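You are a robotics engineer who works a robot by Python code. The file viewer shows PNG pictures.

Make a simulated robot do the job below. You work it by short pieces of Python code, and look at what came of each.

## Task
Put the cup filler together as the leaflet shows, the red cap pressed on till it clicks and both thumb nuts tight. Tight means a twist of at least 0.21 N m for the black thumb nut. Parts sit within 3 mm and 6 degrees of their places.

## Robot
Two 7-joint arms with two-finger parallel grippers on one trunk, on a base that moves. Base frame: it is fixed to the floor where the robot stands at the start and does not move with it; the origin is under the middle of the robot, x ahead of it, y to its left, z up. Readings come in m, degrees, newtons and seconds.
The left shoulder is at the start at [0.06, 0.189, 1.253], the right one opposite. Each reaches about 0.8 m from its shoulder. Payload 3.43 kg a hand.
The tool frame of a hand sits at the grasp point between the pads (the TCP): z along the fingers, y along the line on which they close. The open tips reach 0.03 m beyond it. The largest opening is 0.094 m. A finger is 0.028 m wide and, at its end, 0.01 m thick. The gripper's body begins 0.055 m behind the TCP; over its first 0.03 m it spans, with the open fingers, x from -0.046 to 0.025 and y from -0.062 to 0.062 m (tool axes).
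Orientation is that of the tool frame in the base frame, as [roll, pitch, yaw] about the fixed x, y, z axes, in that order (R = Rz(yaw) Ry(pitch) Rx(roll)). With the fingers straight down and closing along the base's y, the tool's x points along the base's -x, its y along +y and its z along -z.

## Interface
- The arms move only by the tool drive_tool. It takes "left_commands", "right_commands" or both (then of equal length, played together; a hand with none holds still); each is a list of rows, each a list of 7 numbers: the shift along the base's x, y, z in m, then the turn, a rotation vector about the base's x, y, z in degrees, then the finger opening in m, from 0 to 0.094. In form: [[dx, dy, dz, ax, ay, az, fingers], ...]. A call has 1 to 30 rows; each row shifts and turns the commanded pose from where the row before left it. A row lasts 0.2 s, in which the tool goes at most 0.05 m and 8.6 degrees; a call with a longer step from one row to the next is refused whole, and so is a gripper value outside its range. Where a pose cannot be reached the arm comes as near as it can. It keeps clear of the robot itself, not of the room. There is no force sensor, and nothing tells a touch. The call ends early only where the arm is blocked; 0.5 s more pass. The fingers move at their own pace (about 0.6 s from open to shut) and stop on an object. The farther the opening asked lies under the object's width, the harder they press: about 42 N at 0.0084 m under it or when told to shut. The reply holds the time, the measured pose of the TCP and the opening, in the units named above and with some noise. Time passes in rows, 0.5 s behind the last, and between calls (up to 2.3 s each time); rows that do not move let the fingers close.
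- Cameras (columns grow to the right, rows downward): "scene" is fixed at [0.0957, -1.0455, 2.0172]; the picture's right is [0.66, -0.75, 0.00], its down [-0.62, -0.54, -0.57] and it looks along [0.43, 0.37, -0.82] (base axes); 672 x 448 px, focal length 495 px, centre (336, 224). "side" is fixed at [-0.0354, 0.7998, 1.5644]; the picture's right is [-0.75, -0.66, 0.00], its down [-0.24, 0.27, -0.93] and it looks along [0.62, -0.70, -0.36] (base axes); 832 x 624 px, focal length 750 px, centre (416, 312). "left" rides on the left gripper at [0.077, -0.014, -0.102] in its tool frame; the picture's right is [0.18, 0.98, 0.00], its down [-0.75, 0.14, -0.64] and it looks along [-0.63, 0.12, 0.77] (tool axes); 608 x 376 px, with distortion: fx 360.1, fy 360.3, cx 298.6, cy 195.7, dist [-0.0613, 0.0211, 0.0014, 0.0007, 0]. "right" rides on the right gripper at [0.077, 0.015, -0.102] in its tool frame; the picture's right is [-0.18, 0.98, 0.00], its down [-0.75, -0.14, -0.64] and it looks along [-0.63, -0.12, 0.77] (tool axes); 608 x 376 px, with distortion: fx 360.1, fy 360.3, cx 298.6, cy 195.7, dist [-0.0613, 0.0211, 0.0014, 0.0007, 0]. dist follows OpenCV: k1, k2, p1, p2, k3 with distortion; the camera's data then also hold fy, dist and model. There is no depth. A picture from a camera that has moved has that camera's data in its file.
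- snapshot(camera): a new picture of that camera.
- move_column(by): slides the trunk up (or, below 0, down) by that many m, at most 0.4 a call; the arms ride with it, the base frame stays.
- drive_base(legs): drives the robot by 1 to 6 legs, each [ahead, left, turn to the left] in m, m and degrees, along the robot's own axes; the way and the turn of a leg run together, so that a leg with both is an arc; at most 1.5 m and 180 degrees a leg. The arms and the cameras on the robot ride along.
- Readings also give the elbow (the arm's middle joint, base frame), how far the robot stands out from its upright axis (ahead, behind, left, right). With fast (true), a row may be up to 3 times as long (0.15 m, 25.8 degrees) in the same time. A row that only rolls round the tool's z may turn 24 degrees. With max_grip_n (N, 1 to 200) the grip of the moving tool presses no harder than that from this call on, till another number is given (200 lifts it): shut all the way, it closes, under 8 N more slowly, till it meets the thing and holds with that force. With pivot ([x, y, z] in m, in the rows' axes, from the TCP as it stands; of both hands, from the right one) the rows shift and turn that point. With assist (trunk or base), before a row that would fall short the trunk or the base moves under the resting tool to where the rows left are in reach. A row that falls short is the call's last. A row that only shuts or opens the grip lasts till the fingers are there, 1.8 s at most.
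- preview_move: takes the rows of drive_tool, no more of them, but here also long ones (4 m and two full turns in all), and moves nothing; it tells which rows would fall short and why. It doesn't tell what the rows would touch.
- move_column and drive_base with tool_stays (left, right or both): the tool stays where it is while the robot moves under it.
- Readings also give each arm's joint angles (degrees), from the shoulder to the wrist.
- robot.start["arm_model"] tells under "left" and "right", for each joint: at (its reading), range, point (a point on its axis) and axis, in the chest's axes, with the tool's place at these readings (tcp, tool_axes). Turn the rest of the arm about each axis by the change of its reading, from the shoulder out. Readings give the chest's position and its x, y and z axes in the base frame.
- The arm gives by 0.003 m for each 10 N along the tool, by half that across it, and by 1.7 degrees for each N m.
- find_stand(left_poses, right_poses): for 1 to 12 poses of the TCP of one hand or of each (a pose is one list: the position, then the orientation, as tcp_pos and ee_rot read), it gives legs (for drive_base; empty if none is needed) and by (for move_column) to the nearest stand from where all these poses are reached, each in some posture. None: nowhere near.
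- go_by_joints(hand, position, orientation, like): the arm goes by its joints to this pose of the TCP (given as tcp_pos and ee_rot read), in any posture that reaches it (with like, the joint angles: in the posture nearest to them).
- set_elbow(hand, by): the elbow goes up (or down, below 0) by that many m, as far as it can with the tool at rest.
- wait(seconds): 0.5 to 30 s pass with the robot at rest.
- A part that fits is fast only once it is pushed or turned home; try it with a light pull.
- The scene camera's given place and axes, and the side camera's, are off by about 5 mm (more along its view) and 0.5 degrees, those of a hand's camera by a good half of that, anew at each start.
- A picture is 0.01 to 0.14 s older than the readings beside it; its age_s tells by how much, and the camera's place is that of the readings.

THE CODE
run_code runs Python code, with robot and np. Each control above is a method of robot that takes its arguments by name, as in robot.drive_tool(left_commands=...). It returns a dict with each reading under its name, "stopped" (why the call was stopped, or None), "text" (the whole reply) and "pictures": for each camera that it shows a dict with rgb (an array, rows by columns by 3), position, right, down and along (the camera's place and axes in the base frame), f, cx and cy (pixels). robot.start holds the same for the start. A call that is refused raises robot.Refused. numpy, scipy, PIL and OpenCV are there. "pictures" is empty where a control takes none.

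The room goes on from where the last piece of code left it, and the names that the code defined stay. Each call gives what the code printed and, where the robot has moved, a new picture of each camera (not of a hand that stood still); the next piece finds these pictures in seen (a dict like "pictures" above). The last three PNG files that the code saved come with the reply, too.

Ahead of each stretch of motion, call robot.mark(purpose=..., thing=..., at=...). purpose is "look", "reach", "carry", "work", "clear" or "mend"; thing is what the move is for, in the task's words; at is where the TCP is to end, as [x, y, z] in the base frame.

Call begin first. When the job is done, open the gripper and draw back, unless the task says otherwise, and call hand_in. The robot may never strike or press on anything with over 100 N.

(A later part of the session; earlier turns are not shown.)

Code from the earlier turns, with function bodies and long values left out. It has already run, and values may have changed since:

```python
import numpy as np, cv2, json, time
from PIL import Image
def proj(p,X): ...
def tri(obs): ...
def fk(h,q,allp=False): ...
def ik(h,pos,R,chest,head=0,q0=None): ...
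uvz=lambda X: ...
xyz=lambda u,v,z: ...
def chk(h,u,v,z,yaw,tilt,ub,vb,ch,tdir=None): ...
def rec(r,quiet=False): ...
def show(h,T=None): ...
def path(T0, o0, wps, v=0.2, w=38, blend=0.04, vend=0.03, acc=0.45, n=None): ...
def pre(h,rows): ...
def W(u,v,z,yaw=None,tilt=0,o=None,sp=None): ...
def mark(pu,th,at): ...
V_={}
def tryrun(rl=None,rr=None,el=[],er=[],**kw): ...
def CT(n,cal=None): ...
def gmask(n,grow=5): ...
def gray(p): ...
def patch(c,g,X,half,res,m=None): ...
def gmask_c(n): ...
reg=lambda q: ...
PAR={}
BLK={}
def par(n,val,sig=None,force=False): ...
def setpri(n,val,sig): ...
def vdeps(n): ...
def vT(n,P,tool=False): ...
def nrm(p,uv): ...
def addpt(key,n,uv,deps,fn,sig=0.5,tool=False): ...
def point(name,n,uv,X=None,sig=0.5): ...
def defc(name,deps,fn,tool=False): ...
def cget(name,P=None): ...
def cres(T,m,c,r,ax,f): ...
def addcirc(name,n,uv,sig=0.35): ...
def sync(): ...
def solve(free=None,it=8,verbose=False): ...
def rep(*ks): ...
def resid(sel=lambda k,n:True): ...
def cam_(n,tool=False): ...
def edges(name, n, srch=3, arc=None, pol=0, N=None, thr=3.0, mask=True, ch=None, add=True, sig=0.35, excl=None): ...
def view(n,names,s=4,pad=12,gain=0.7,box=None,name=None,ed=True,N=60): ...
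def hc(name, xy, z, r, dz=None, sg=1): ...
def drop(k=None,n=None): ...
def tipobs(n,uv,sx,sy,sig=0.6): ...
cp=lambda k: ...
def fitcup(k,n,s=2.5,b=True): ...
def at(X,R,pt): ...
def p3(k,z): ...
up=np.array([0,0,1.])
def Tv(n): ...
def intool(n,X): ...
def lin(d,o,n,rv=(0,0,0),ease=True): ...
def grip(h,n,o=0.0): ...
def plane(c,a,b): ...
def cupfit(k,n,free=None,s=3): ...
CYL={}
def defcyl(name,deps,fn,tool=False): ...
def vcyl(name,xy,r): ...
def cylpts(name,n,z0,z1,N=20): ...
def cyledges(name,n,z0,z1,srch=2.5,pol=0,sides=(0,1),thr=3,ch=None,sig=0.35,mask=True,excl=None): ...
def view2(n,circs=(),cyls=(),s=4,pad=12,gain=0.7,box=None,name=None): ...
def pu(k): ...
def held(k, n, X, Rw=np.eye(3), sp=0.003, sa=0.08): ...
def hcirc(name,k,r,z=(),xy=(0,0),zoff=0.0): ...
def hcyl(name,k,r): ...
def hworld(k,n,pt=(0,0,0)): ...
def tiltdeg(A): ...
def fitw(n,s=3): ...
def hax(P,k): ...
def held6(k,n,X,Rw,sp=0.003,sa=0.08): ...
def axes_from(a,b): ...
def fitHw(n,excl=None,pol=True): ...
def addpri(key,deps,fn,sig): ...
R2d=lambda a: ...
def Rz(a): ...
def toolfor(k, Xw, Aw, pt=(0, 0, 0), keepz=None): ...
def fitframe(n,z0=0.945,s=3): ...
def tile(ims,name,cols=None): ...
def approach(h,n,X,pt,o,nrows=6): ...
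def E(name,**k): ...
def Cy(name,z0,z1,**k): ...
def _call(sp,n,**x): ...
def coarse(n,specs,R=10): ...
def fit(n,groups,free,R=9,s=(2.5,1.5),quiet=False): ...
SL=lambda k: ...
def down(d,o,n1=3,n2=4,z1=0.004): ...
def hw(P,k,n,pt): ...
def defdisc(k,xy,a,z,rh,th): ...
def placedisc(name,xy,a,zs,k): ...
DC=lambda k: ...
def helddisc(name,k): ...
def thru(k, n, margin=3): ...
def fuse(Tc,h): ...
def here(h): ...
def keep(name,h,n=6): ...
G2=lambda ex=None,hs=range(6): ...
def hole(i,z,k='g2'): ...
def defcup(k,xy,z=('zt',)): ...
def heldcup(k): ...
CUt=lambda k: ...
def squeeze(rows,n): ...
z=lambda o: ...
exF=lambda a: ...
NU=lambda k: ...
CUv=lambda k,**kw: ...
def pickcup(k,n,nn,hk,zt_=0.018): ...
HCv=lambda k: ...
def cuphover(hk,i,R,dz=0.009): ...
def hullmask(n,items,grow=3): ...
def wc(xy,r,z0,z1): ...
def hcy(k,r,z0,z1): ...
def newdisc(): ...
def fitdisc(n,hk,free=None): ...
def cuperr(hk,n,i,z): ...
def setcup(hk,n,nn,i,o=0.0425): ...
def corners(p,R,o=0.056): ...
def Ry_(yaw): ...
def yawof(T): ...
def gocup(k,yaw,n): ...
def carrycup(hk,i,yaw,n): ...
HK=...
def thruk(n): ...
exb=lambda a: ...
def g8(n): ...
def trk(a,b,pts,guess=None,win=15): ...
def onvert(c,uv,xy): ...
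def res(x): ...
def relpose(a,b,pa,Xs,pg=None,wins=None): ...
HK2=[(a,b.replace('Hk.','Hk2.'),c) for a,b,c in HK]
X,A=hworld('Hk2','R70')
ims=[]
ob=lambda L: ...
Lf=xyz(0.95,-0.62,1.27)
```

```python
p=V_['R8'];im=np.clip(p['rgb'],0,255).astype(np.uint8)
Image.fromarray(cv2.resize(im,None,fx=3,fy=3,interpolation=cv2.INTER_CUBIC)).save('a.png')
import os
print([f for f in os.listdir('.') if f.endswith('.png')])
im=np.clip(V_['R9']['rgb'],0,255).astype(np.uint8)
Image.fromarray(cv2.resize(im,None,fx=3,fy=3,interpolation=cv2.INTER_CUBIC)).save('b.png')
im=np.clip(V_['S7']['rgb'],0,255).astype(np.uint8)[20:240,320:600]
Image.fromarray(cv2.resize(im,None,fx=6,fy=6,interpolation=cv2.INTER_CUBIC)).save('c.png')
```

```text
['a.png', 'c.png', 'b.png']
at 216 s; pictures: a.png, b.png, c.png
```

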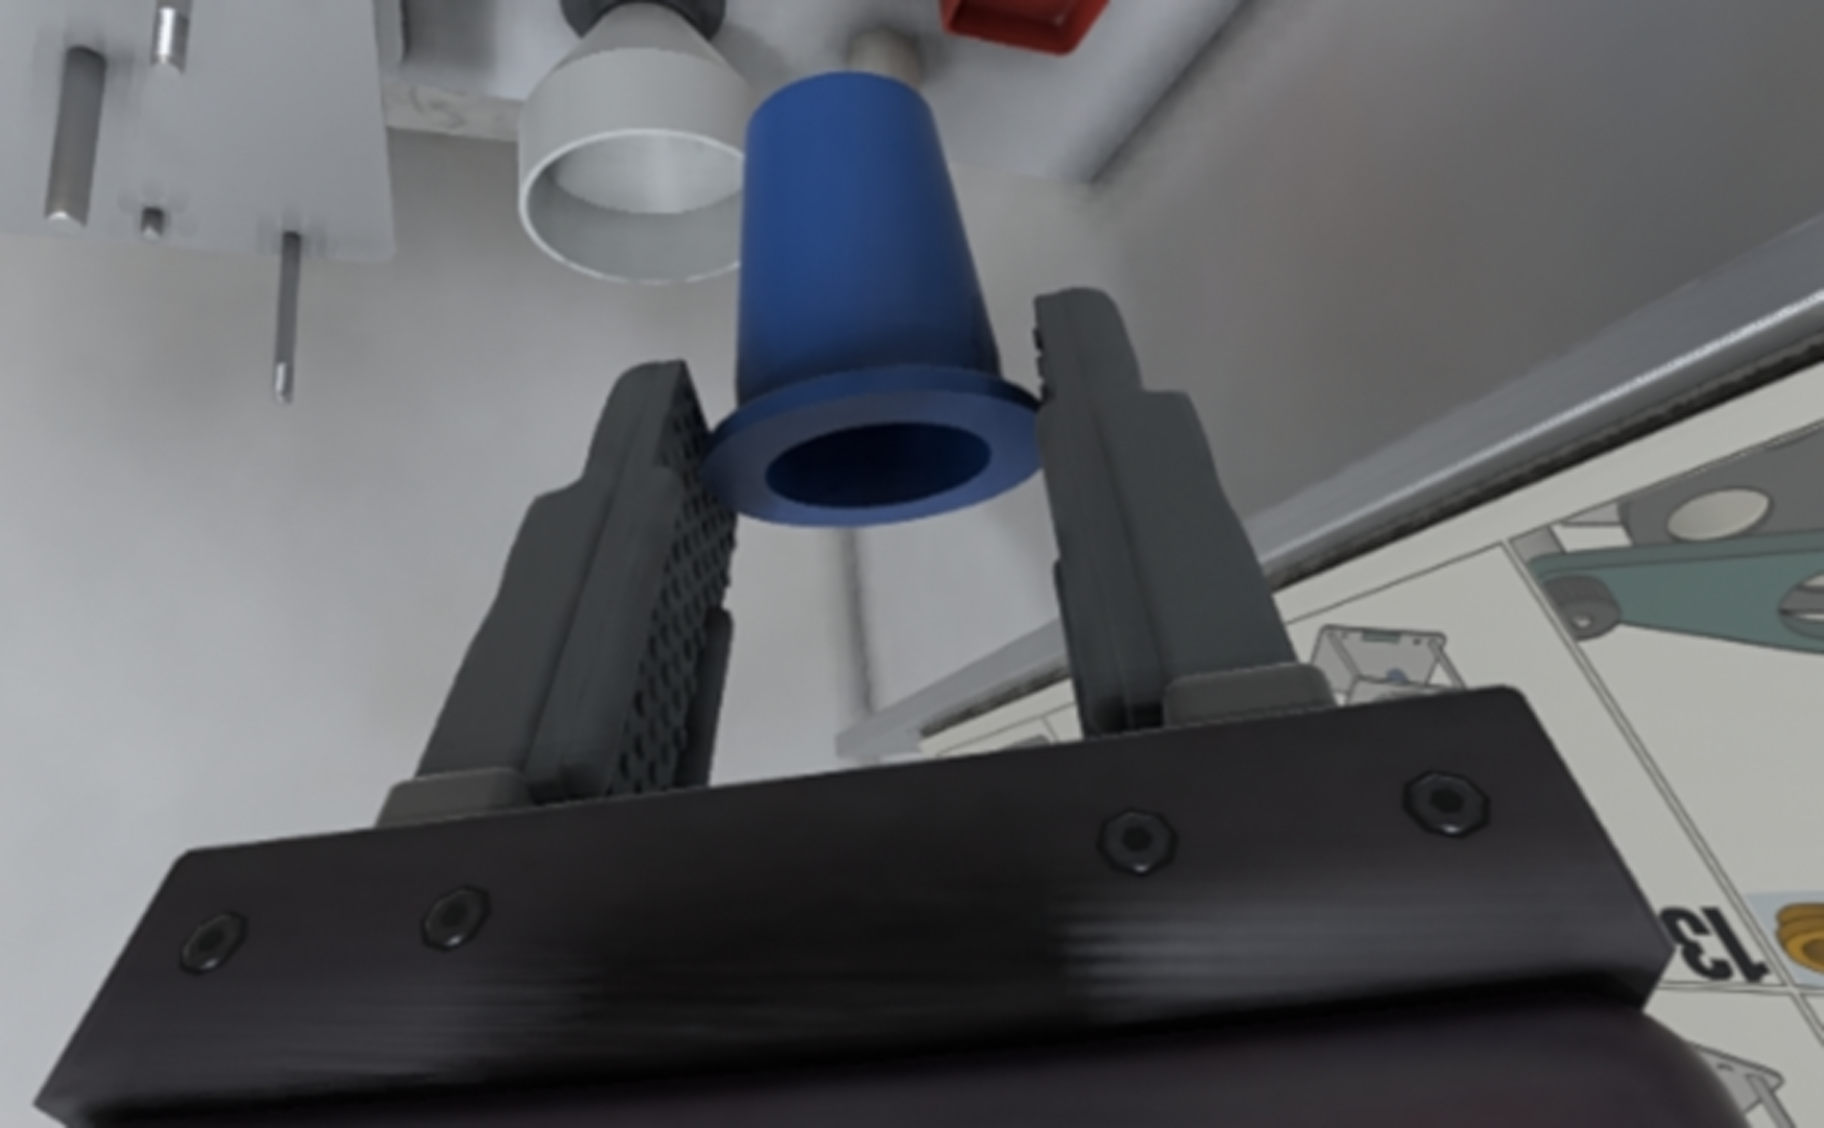

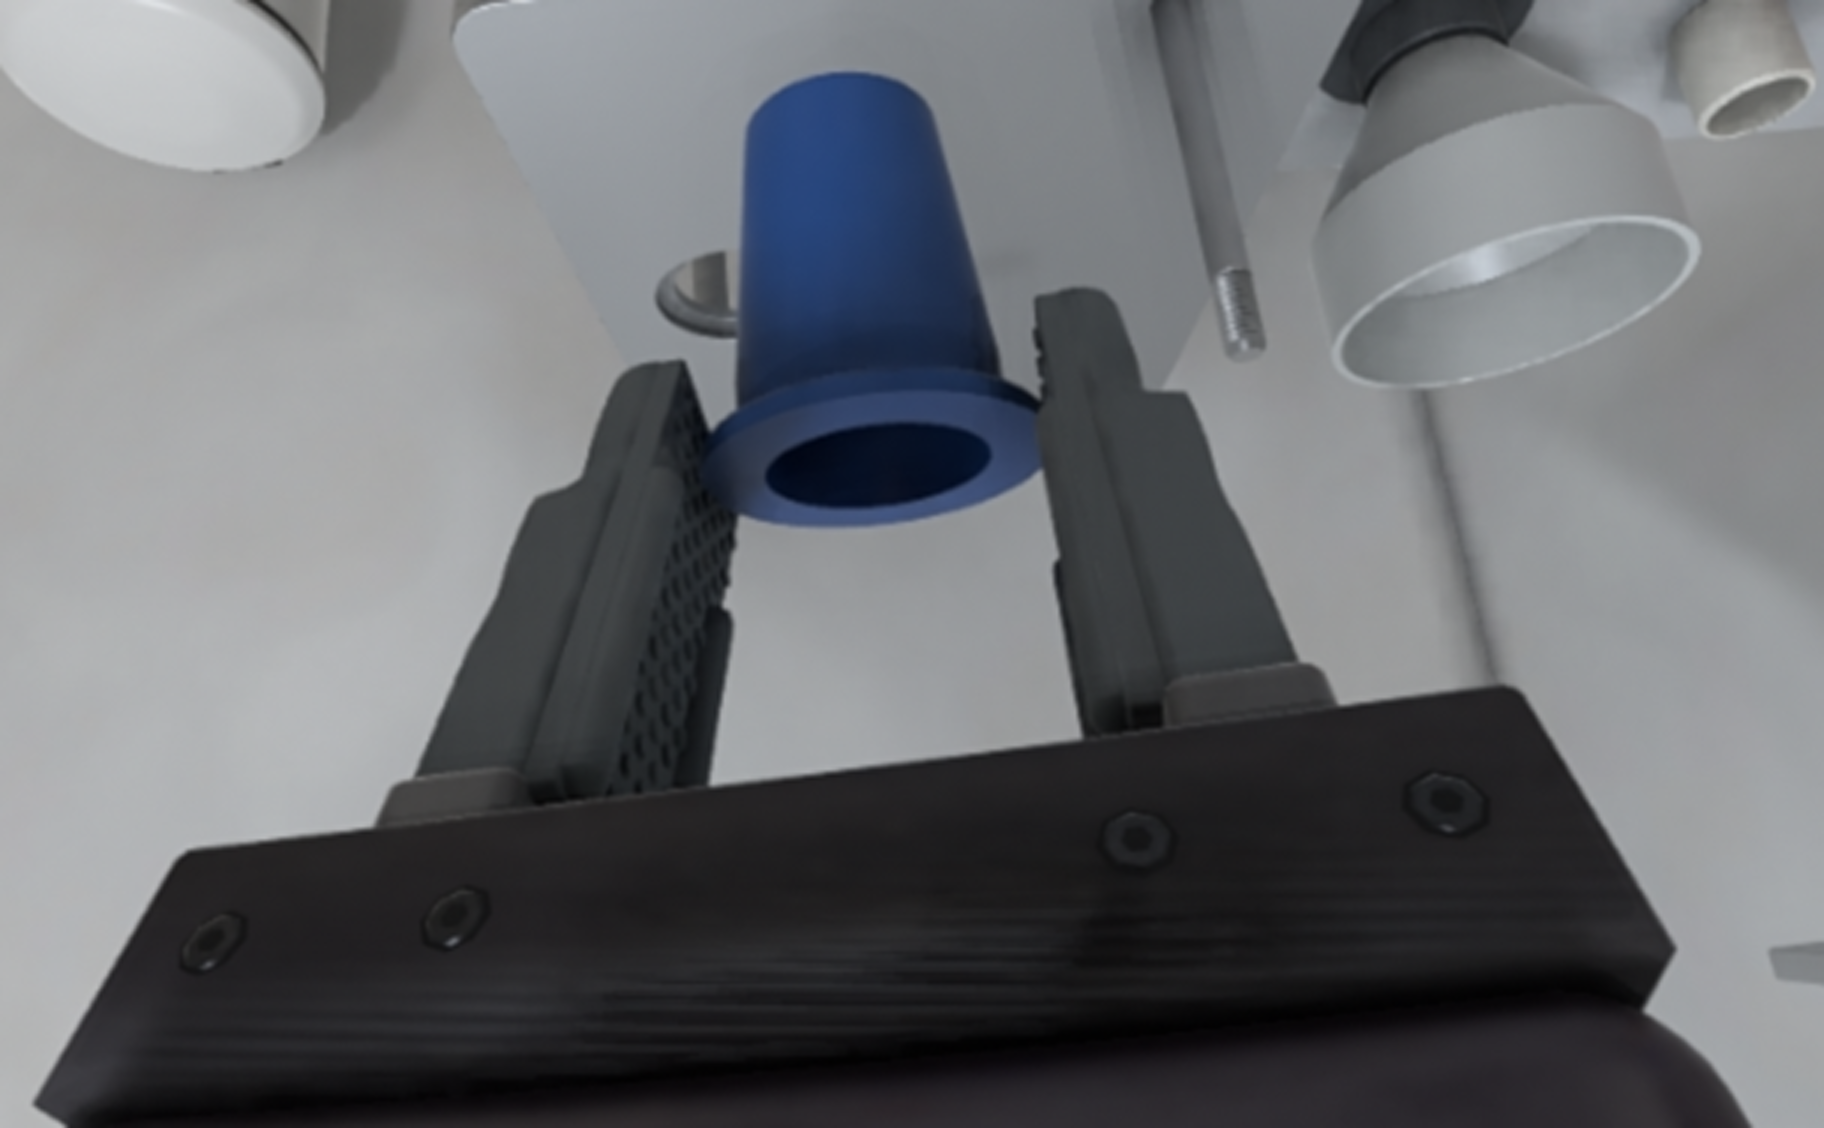

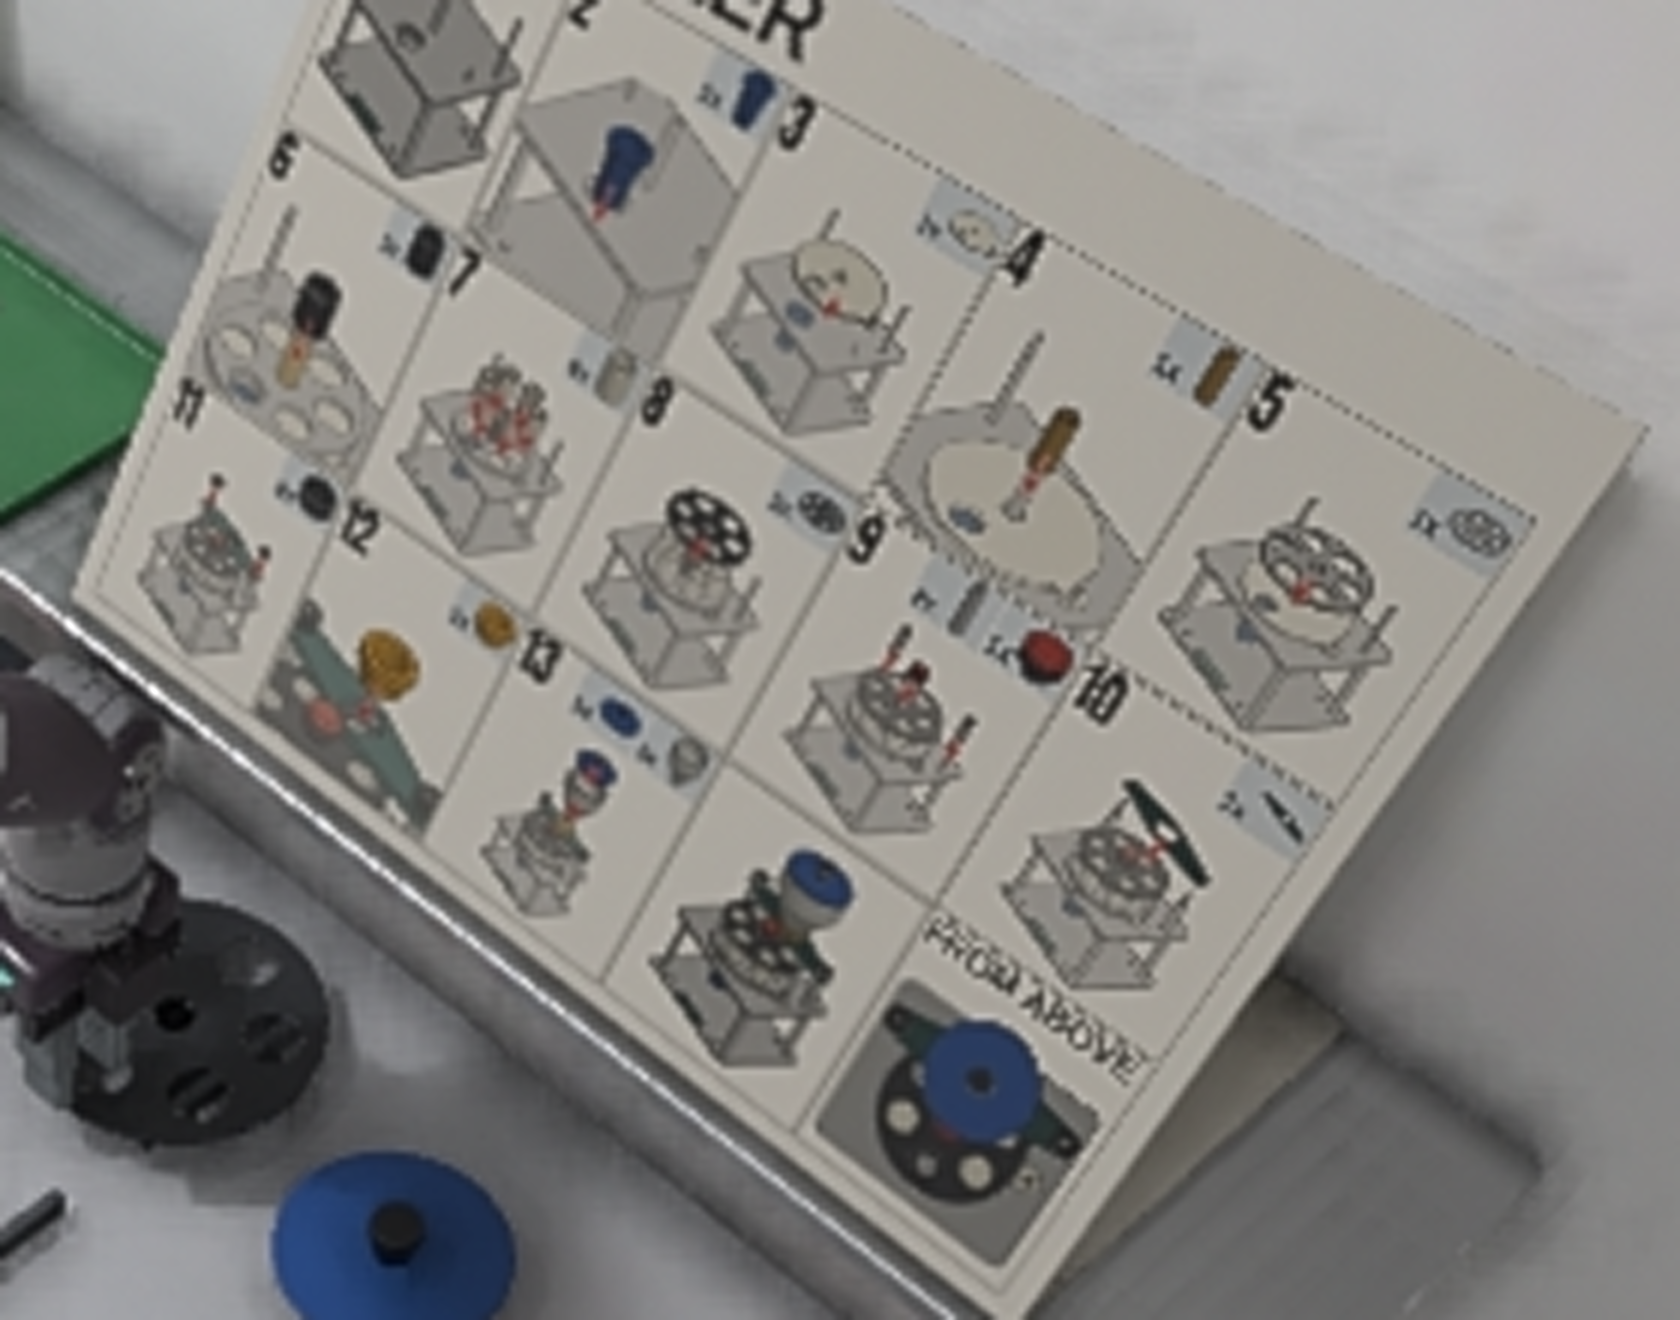

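```python
drop('sl1');drop('sl2')
print([k for k in BLK if k[0].startswith('sl')])
print([k for k in CT] if isinstance(CT,(set,dict)) and len(CT)<5 else '')
CIR=[v for k,v in globals().items() if isinstance(v,dict) and 'sh.t' in v and 'pR.t' in v]
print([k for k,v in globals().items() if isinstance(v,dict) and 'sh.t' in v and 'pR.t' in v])
print([k for k in CIR[0] if k.startswith(('sl','p','nut','b2','Hb'))], [k for k in CYL if k.startswith(('sl','p','nut','b2','Hb'))])
setpri('sl.z',np.array([0.860]),[0.003]);PAR['sl.z'][:]=0.860
PAR['sl1'][:]=xyz(0.513,-0.6245,0)[:2];PAR['sl2'][:]=xyz(0.447,-0.6245,0)[:2]
for k in('sl1','sl2'): setpri(k,PAR[k].copy(),[0.004]*2)
rep('sl.ri','sl.ro','k.R','w.R','post.r','post.rt','post.h')
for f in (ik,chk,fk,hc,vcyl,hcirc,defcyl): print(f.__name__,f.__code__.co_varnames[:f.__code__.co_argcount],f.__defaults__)
T0=Tv('R70')
for nm,(u,v,zz) in dict(sl1=(0.5126,-0.625,0.868),sl2=(0.447,-0.625,0.868),cap=(0.4457,-0.577,0.835)).items():
    rows=path(T0,0.0245,[W(0.443,-0.793,1.03,-90),W(u,v,1.03,-90),W(u,v,zz,-90)])
    print(nm,len(rows),pre('right',rows)[:400])
```

```text
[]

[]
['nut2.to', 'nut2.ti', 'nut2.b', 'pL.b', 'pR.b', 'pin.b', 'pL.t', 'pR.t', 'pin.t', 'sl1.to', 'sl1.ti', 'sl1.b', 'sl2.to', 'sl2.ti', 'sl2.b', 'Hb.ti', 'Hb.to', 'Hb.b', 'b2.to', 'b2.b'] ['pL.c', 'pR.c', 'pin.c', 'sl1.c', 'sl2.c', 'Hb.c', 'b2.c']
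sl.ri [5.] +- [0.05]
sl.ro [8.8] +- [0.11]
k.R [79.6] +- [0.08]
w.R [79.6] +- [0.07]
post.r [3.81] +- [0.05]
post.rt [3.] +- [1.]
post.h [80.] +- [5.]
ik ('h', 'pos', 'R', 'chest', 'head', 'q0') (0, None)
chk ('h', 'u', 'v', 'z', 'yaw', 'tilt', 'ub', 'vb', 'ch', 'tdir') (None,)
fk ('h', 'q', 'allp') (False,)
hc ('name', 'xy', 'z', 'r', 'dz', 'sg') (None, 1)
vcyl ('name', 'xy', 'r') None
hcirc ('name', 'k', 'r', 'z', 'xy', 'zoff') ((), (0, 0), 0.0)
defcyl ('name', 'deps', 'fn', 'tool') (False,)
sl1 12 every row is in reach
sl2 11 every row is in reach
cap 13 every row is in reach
at 216 s; pictures: scene, side
```

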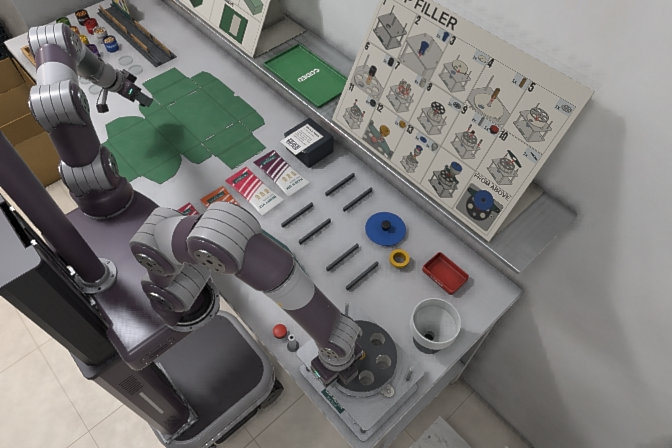

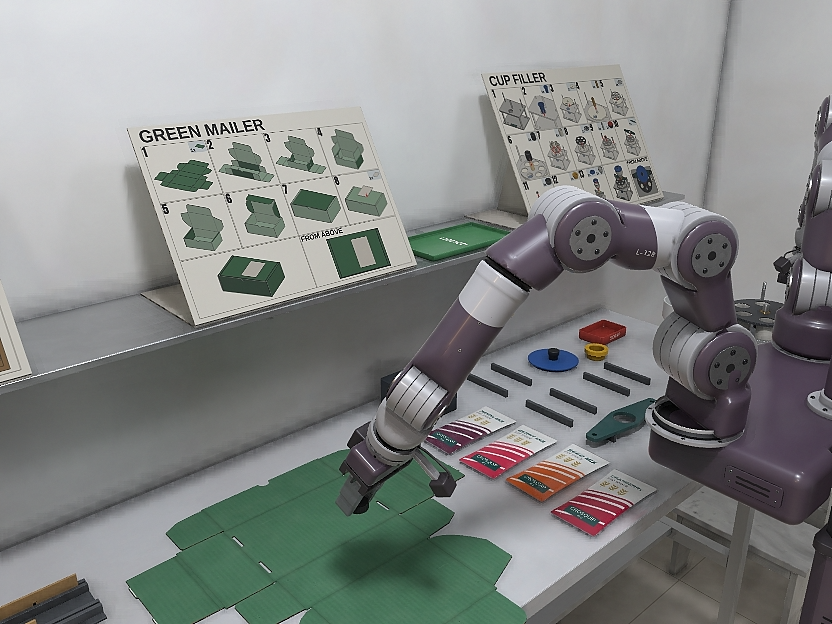

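```python
setpri('sl.ri',np.array([0.0047]),[0.001]);setpri('sl.ro',np.array([0.008]),[0.001]);PAR['sl.ri'][:]=0.0047;PAR['sl.ro'][:]=0.008
print(cget('sl1.b'),cget('sl1.to'))
fr=['sl1','sl2','sl.z','sl.ri','sl.ro']
fit('R20',[SL('sl1'),SL('sl2')],fr,R=6)
fit('R21',[SL('sl1')],fr,R=6)
fit('R20',[SL('sl1')+[Cy('sl1.c',0.815,0.85)],SL('sl2')+[Cy('sl2.c',0.815,0.85)]],fr,R=2)
fit('R21',[SL('sl1')+[Cy('sl1.c',0.815,0.85)]],fr,R=2)
fit('R35',[[Cy('sl1.c',0.815,0.85)]],fr,R=2)
rep('sl.z','sl.ri','sl.ro');pu('sl1');pu('sl2')
view2('R20',['sl1.to','sl1.ti','sl1.b','sl2.to','sl2.ti','sl2.b'],[],s=6,box=(0,0,230,200),name='a.png')
for ch in(1.151,1.25):
    for nm,(u,v,zz) in dict(sl2=(0.447,-0.625,0.868),sl2up=(0.447,-0.625,1.0),cap=(0.4457,-0.577,0.835),capup=(0.4457,-0.6,1.0),pL=(0.564,-0.6955,1.07),pR=(0.564,-0.895,1.07),br=(0.61,-0.396,0.845),brup=(0.61,-0.45,1.05)).items():
        print(ch,nm,end=' ');print(chk('right',u,v,zz,-90,0,0.241,-0.296,ch))
print([j['range'] for j in robot.start['arm_model']['right']['joints']] if 'joints' in robot.start['arm_model']['right'] else robot.start['arm_model']['right'])
```

```text
Traceback (most recent call last):
  File "code102", line 2, in <module>
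    print(cget('sl1.b'),cget('sl1.to'))
          ~~~~^^^^^^^^^
TypeError: list indices must be integers or slices, not str
at 216 s; pictures: none, as the robot has not moved
```

```python
CIR=CIR[0]
print(cget('sl1.b'),cget('sl1.to'))
fr=['sl1','sl2','sl.z','sl.ri','sl.ro']
fit('R20',[SL('sl1'),SL('sl2')],fr,R=6)
fit('R21',[SL('sl1')],fr,R=6)
fit('R20',[SL('sl1')+[Cy('sl1.c',0.815,0.85)],SL('sl2')+[Cy('sl2.c',0.815,0.85)]],fr,R=2)
fit('R21',[SL('sl1')+[Cy('sl1.c',0.815,0.85)]],fr,R=2)
fit('R35',[[Cy('sl1.c',0.815,0.85)]],fr,R=2)
rep('sl.z','sl.ri','sl.ro');pu('sl1');pu('sl2')
view2('R20',['sl1.to','sl1.ti','sl1.b','sl2.to','sl2.ti','sl2.b'],[],s=6,box=(0,0,230,200),name='a.png')
for ch in(1.151,1.25):
    for nm,(u,v,zz) in dict(sl2=(0.447,-0.625,0.868),sl2up=(0.447,-0.625,1.0),cap=(0.4457,-0.577,0.835),capup=(0.4457,-0.6,1.0),pL=(0.564,-0.6955,1.07),pR=(0.564,-0.895,1.07),br=(0.61,-0.396,0.845),brup=(0.61,-0.45,1.05)).items():
        print(ch,nm,end=' ');print(chk('right',u,v,zz,-90,0,0.241,-0.296,ch))
print(robot.start['arm_model']['right'])
```

```text
(array([ 0.4378, -0.6793,  0.8   ]), 0.008, None) (array([ 0.4378, -0.6793,  0.86  ]), 0.008, None)
R20 [[0.5, -0.5], [3.5, -1.0]] {'sl1.ti': (29, 0.09), 'sl1.to': (17, 0.13), 'sl2.ti': (24, 0.12), 'sl2.to': (13, 0.12)}
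R21 [[0.0, -0.5]] {'sl1.ti': (33, 0.14), 'sl1.to': (19, 0.08)}
R20 [[0.0, 0.0], [0.0, 0.0]] {'sl1.ti': (29, 0.19), 'sl1.to': (17, 0.48), 'sl2.ti': (24, 0.21), 'sl2.to': (15, 0.64), 'sl1.c': (35, 0.62), 'sl2.c': (42, 0.48)}
R21 [[0.0, 0.0]] {'sl1.ti': (33, 0.2), 'sl1.to': (21, 1.01), 'sl1.c': (49, 0.34)}
R35 [[0.0, 0.0]] {'sl1.c': (40, 0.29)}
sl.z [858.57] +- [0.22]
sl.ri [4.77] +- [0.04]
sl.ro [8.79] +- [0.05]
1.151 sl2 ([44, 15, 48, 123, 0, -6, 46], np.float64(0.0), 'elb', array([ 0.44, -0.62,  1.35]), 'wr', array([ 0.45, -0.62,  1.07]))
1.151 sl2up ([44, -7, 29, 137, 0, 22, 46], np.float64(0.0), 'elb', array([ 0.35, -0.53,  1.44]), 'wr', array([ 0.45, -0.62,  1.21]))
1.151 cap ([33, 19, 56, 121, 0, -16, 57], np.float64(0.0), 'elb', array([ 0.48, -0.6 ,  1.31]), 'wr', array([ 0.45, -0.58,  1.04]))
1.151 capup ([39, -9, 29, 140, 0, 20, 51], np.float64(0.0), 'elb', array([ 0.35, -0.52,  1.45]), 'wr', array([ 0.45, -0.6 ,  1.21]))
1.151 pL ([39, 6, 21, 106, 0, 47, 51], np.float64(0.0), 'elb', array([ 0.39, -0.56,  1.44]), 'wr', array([ 0.56, -0.7 ,  1.28]))
1.151 pR ([57, 44, -12, 90, 0, 55, 33], np.float64(13.4), 'elb', array([ 0.42, -0.67,  1.38]), 'wr', array([ 0.56, -0.88,  1.27]))
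1.151 br ([-16, 30, 40, 100, 0, 10, 105], np.float64(0.0), 'elb', array([ 0.53, -0.42,  1.31]), 'wr', array([ 0.61, -0.4 ,  1.05]))
1.151 brup ([-6, 3, 24, 113, 0, 41, 96], np.float64(0.0), 'elb', array([ 0.41, -0.47,  1.44]), 'wr', array([ 0.61, -0.45,  1.26]))
1.25 sl2 ([44, 34, 58, 105, 0, -16, 46], np.float64(0.0), 'elb', array([ 0.48, -0.65,  1.34]), 'wr', array([ 0.45, -0.62,  1.07]))
1.25 sl2up ([44, 8, 46, 127, 23, 0, 23], np.float64(0.0), 'elb', array([ 0.42, -0.6 ,  1.48]), 'wr', array([ 0.45, -0.62,  1.21]))
1.25 cap ([33, 40, 63, 100, 0, -24, 57], np.float64(0.0), 'elb', array([ 0.51, -0.62,  1.3 ]), 'wr', array([ 0.45, -0.58,  1.04]))
1.25 capup ([39, 9, 44, 132, 0, -4, 52], np.float64(0.0), 'elb', array([ 0.43, -0.59,  1.48]), 'wr', array([ 0.45, -0.6 ,  1.21]))
1.25 pL ([39, 15, 30, 106, 0, 29, 51], np.float64(0.0), 'elb', array([ 0.44, -0.59,  1.49]), 'wr', array([ 0.56, -0.7 ,  1.28]))
1.25 pR ([57, 41, 18, 71, 0, 50, 33], np.float64(0.0), 'elb', array([ 0.44, -0.7 ,  1.42]), 'wr', array([ 0.56, -0.89,  1.28]))
1.25 br ([-16, 53, 34, 93, 53, 0, 53], np.float64(0.0), 'elb', array([ 0.58, -0.41,  1.32]), 'wr', array([ 0.61, -0.4 ,  1.05]))
1.25 brup ([-6, 13, 32, 111, 0, 23, 96], np.float64(0.0), 'elb', array([ 0.47, -0.46,  1.49]), 'wr', array([ 0.61, -0.45,  1.26]))
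{'at': [71.62, -0.25, -0.66, 130.49, 0.0, 50.44, -71.62], 'range': [[-129.0, 129.0], [-18.0, 155.0], [-26.0, 95.0], [2.0, 147.0], [-164.0, 164.0], [-115.0, 55.0], [-172.0, 172.0]], 'point': [[0.0595, -0.1875, -0.0994], [0.0595, -0.1874, 0.0006], [0.0592, -0.1865, 0.1594], [0.0692, -0.2168, 0.3187], [0.0972, -0.3012, 0.2904], [0.142, -0.4358, 0.1735], [0.142, -0.4359, 0.1035]], 'axis': [[0.0004, -0.0012, -1.0], [0.949, 0.3153, 0.0], [0.949, 0.3153, 0.0], [0.949, 0.3153, 0.0], [0.2434, -0.7323, -0.636], [0.949, 0.3154, 0.0], [0.0004, -0.0011, -1.0]], 'slides': [False, False, False, False, False, False, False], 'tcp': [0.1421, -0.4361, -0.0315], 'tool_axes': [[-1.0, 0.0, -0.0004], [0.0, 1.0, -0.0011], [0.0004, -0.0011, -1.0]]}
at 216 s; pictures: a.png
```

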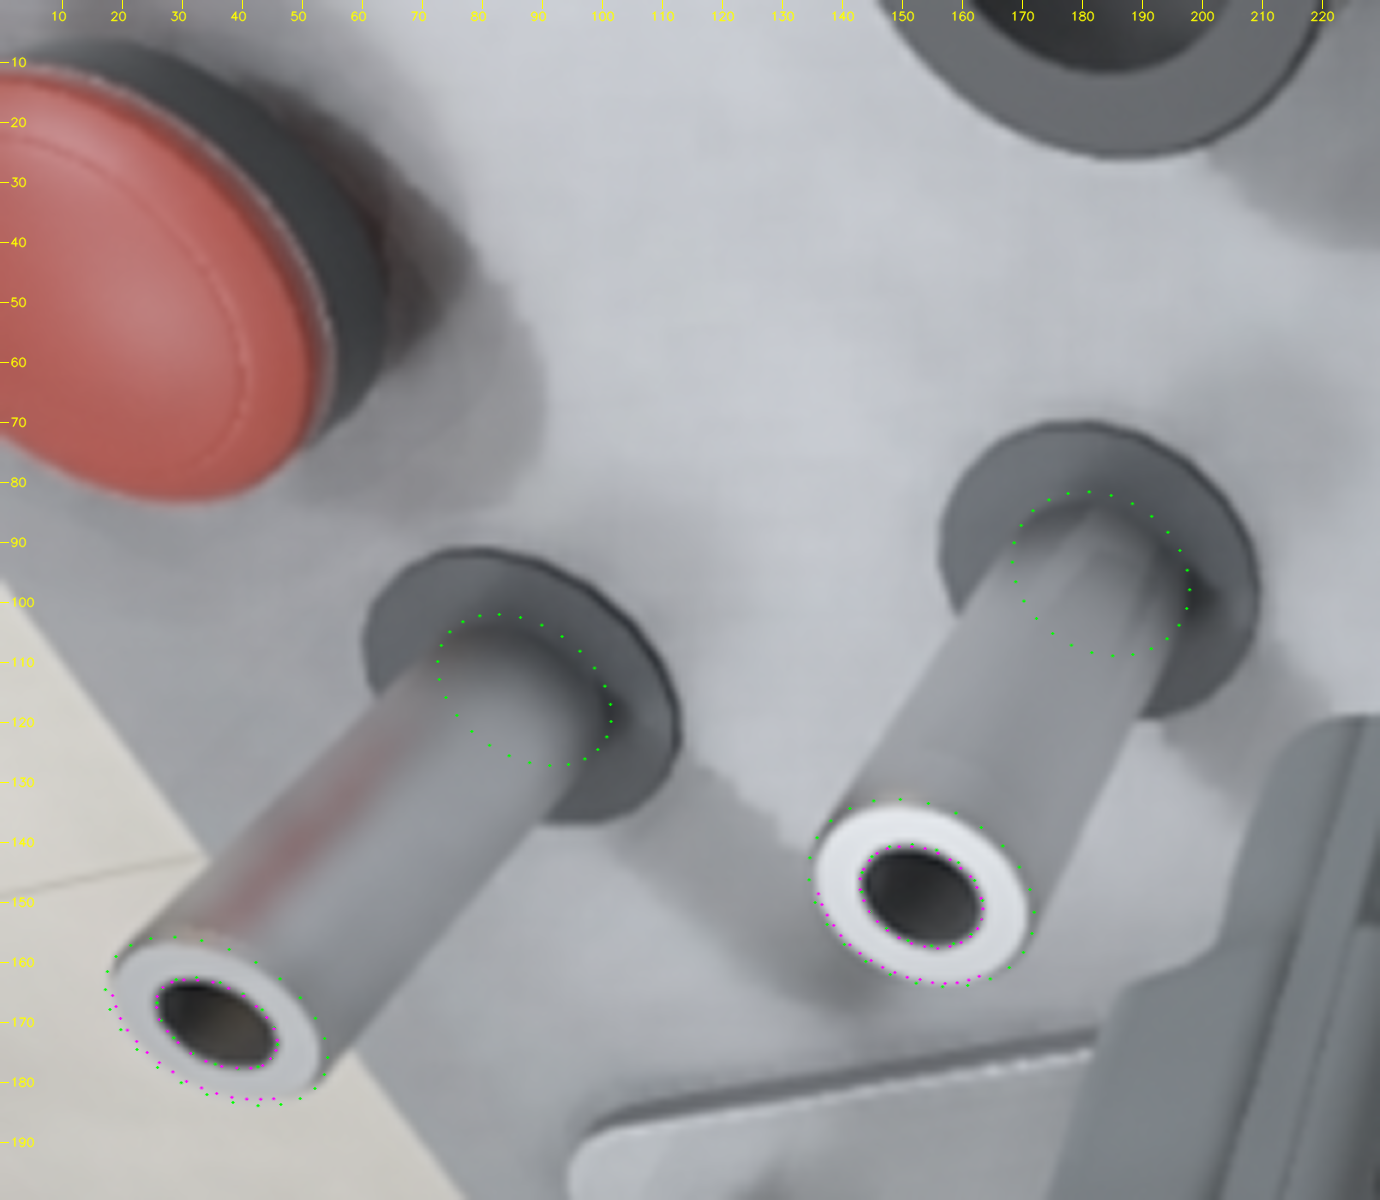

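```python
par('sl.rt',np.array([0.0084]),[0.001])
for k in('sl1','sl2'): hc(k+'.to',k,'sl.z','sl.rt')
solve(fr+['sl.rt']);rep('sl.z','sl.ri','sl.ro','sl.rt');print(pu('sl1'),pu('sl2'))
resid() if False else None
mark('clear','black disc',Tv('R70')[:3,3]+up*0.085)
rec(robot.move_column(by=0.085));show('right')
keep('R71','right',4)
T0=here('right')
X=p3('sl2',PAR['sl.z'][0]);u,v,_=uvz(X)
rows=path(T0,0.0245,[W(u,v-0.004-0.03,1.02,-90,0,0.04),W(u,v-0.004,0.97,-90,0,0.04),W(u,v-0.004,0.905,-90,0,0.04)],v=0.2)
mark('reach','grey sleeve',xyz(u,v-0.004,0.866))
tryrun(None,rows)
keep('R72','right')
Image.fromarray(cv2.resize(np.clip(V_['R71']['rgb'],0,255).astype(np.uint8),None,fx=2,fy=2,interpolation=cv2.INTER_CUBIC)).save('b.png')
view2('R72',['sl1.to','sl1.ti','sl1.b','sl2.to','sl2.ti','sl2.b'],[],s=3,box=(100,0,608,300),name='a.png')
```

```text
sl.z [858.49] +- [0.21]
sl.ri [4.77] +- [0.04]
sl.ro [8.89] +- [0.05]
sl.rt [8.4] +- [1.]
[ 0.5126 -0.625 ] [ 0.4479 -0.625 ]
right uvz [ 0.4413 -0.7933  1.077 ] rot [  0.21   0.39 -91.52] open 0.0243 q [64.5, 10.5, 32.4, 102.3, 0.8, 35.0, 25.6] chest [0.2049, -0.317, 1.2356]
right uvz [ 0.4486 -0.6289  0.9033] rot [ -0.04  -0.16 -90.38] open 0.0404 q [43.4, 18.8, 60.0, 109.1, 0.8, -8.0, 45.4] chest [0.205, -0.3166, 1.2356]
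at 221 s; pictures: scene, right, left, side, b.png, a.png
```

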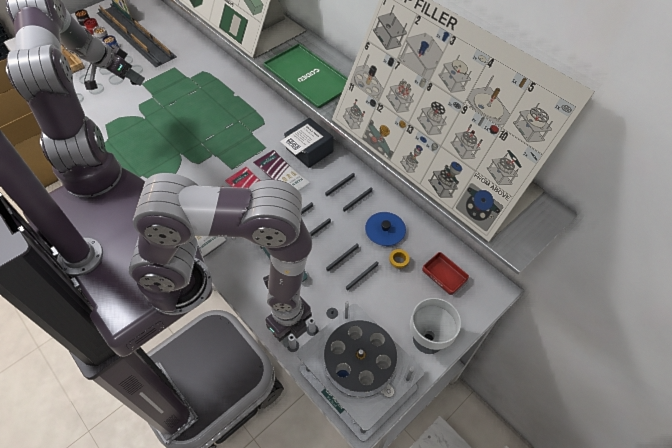

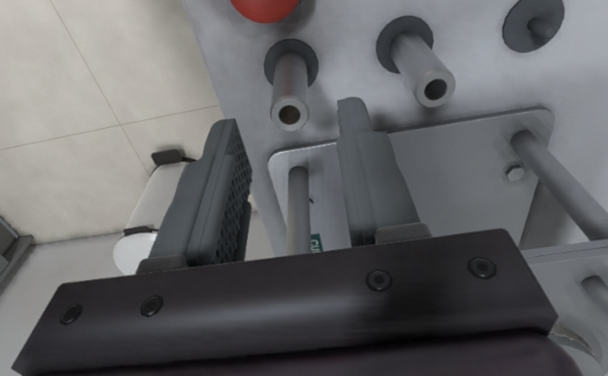

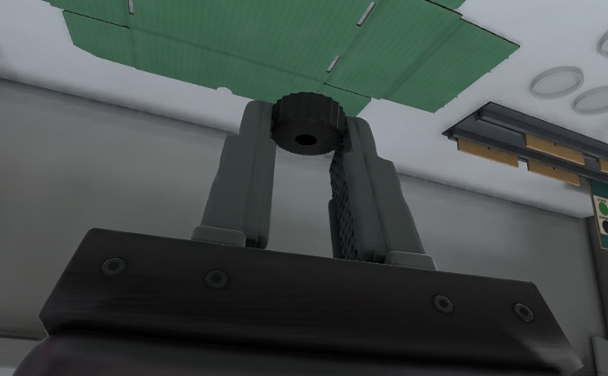

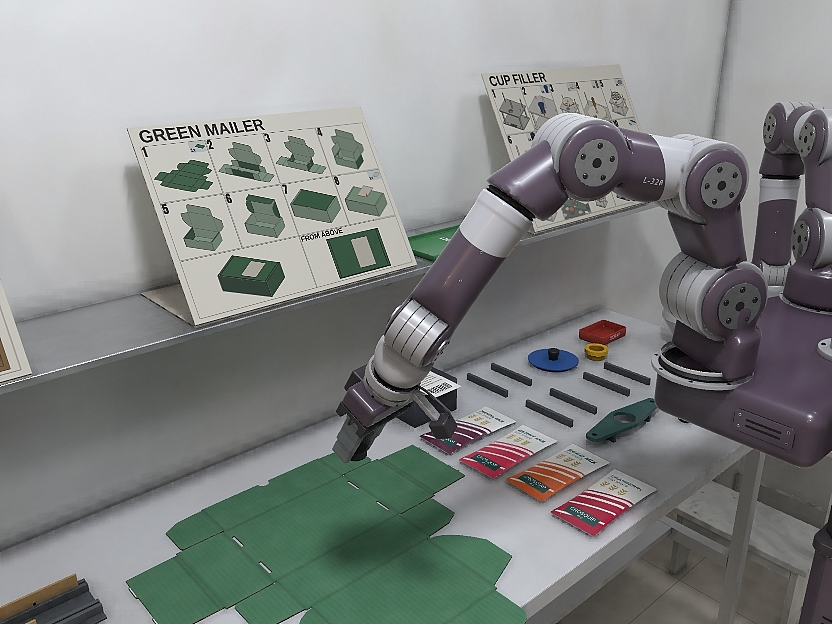

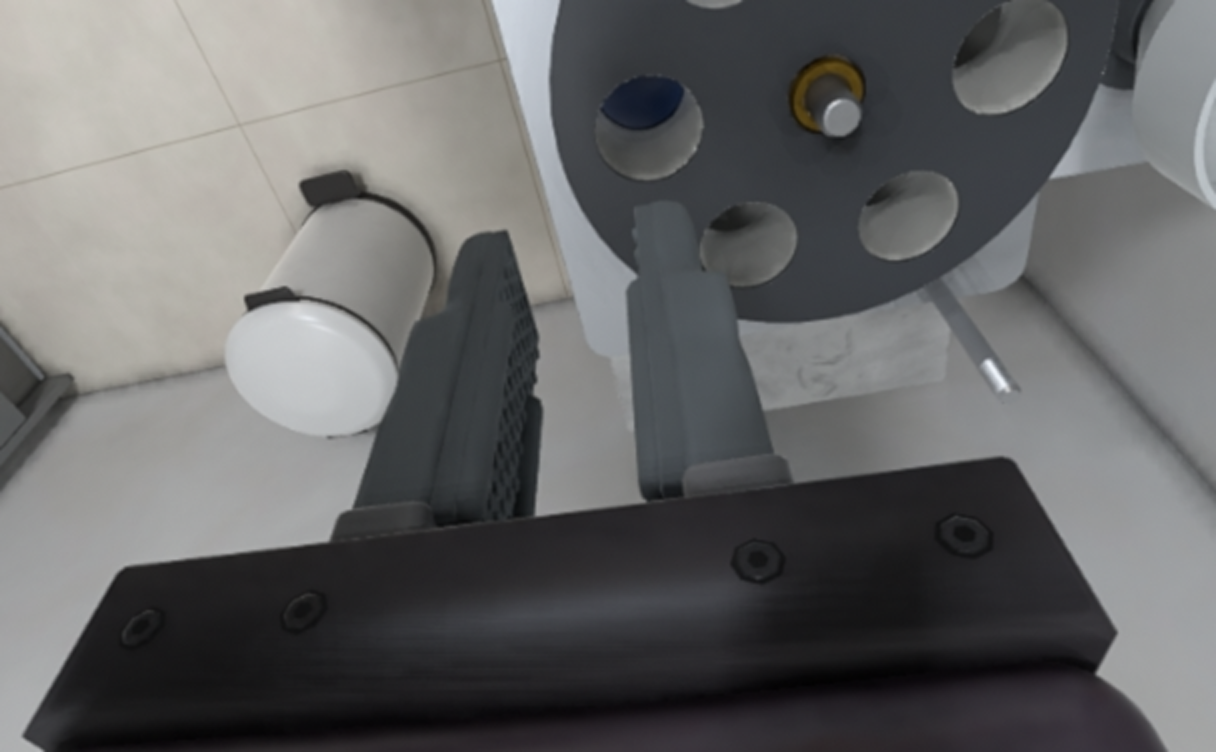

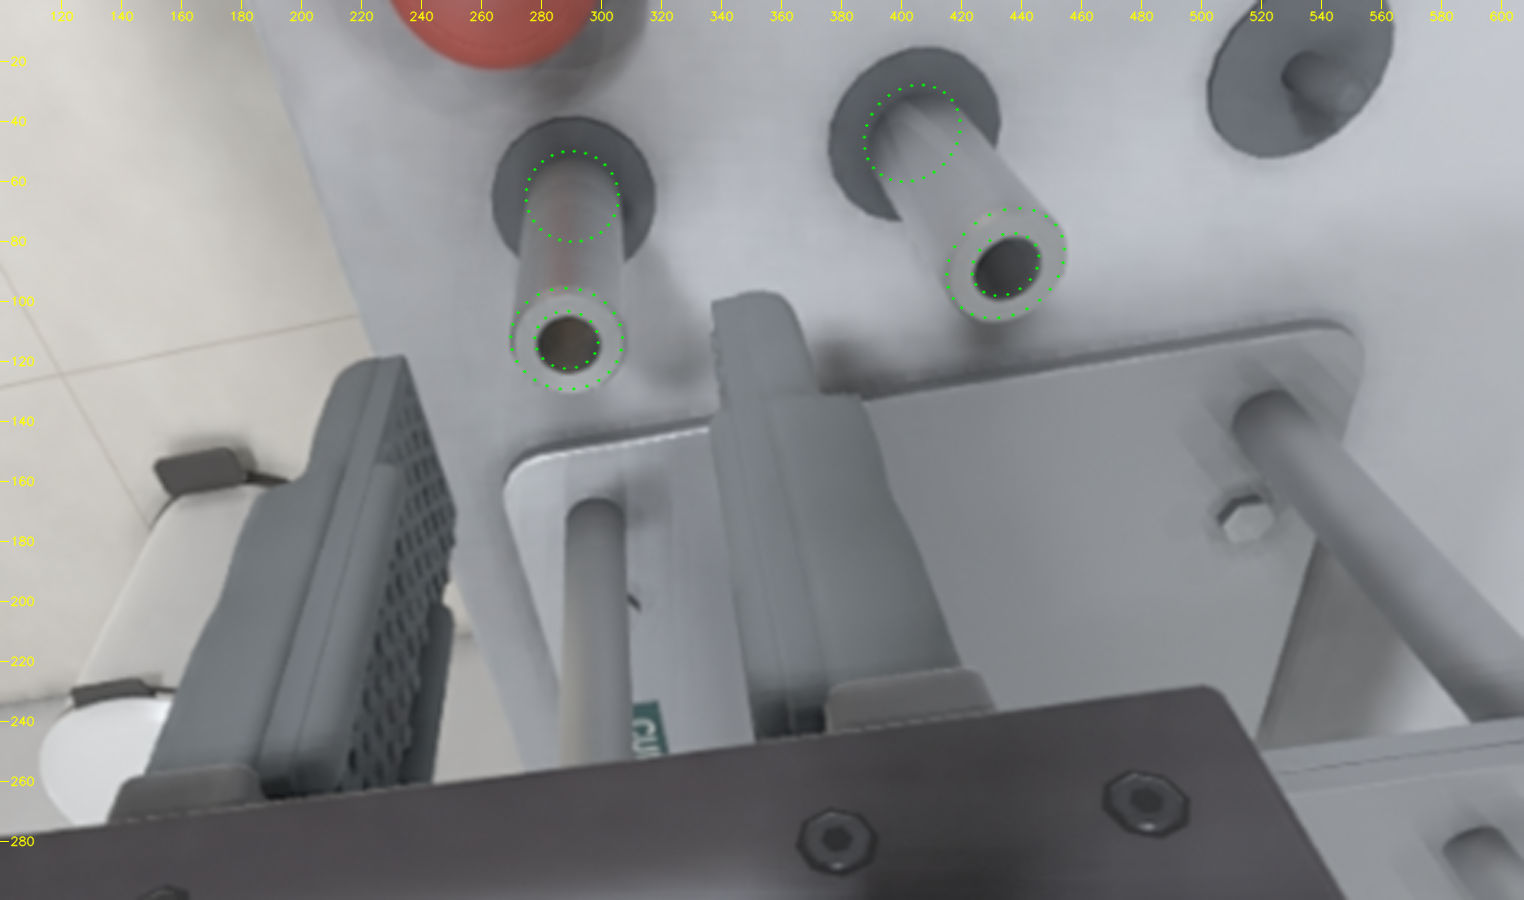

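```python
fr=['sl1','sl2','sl.z','sl.ri','sl.ro','sl.rt','vd.R72']
fit('R72',[SL('sl1')+[Cy('sl1.c',0.815,0.85)],SL('sl2')+[Cy('sl2.c',0.815,0.85)]],fr,R=3)
rep('sl.z','sl.ri','sl.ro','sl.rt');X=p3('sl2',PAR['sl.z'][0]);print(intool('R72',X))
rows=approach('right','R72',X,(0.002,0,0.009),0.034,5)
tryrun(None,rows)
keep('R73','right')
fit('R73',[SL('sl2')+[Cy('sl2.c',0.815,0.85)],SL('sl1')],fr+['vd.R73'],R=4)
X=p3('sl2',PAR['sl.z'][0]);print(intool('R73',X))
view2('R73',['sl1.to','sl1.ti','sl1.b','sl2.to','sl2.ti','sl2.b'],[],s=3,box=(100,0,608,300),name='a.png')
```

```text
R72 [[0.5, 1.0], [0.5, 1.5]] {'sl1.ti': (31, 0.13), 'sl1.to': (18, 0.25), 'sl1.c': (25, 0.36), 'sl2.ti': (32, 0.13), 'sl2.to': (17, 0.57), 'sl2.c': (24, 0.68)}
sl.z [858.61] +- [0.19]
sl.ri [4.8] +- [0.03]
sl.ro [8.9] +- [0.04]
sl.rt [8.22] +- [0.1]
[ 0.0034 -0.0005  0.0442]
right uvz [ 0.4478 -0.6283  0.8695] rot [ -0.12  -0.21 -90.38] open 0.0344 q [43.4, 26.0, 62.5, 102.8, 0.8, -11.4, 45.3] chest [0.2052, -0.3168, 1.2356]
R73 [[-0.5, 0.5], [-0.5, 0.5]] {'sl2.ti': (39, 0.11), 'sl2.to': (22, 0.41), 'sl2.c': (34, 0.39), 'sl1.ti': (38, 0.16), 'sl1.to': (19, 0.27)}
[ 0.0034 -0.0002  0.0103]
at 222 s; pictures: scene, right, side, a.png
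```

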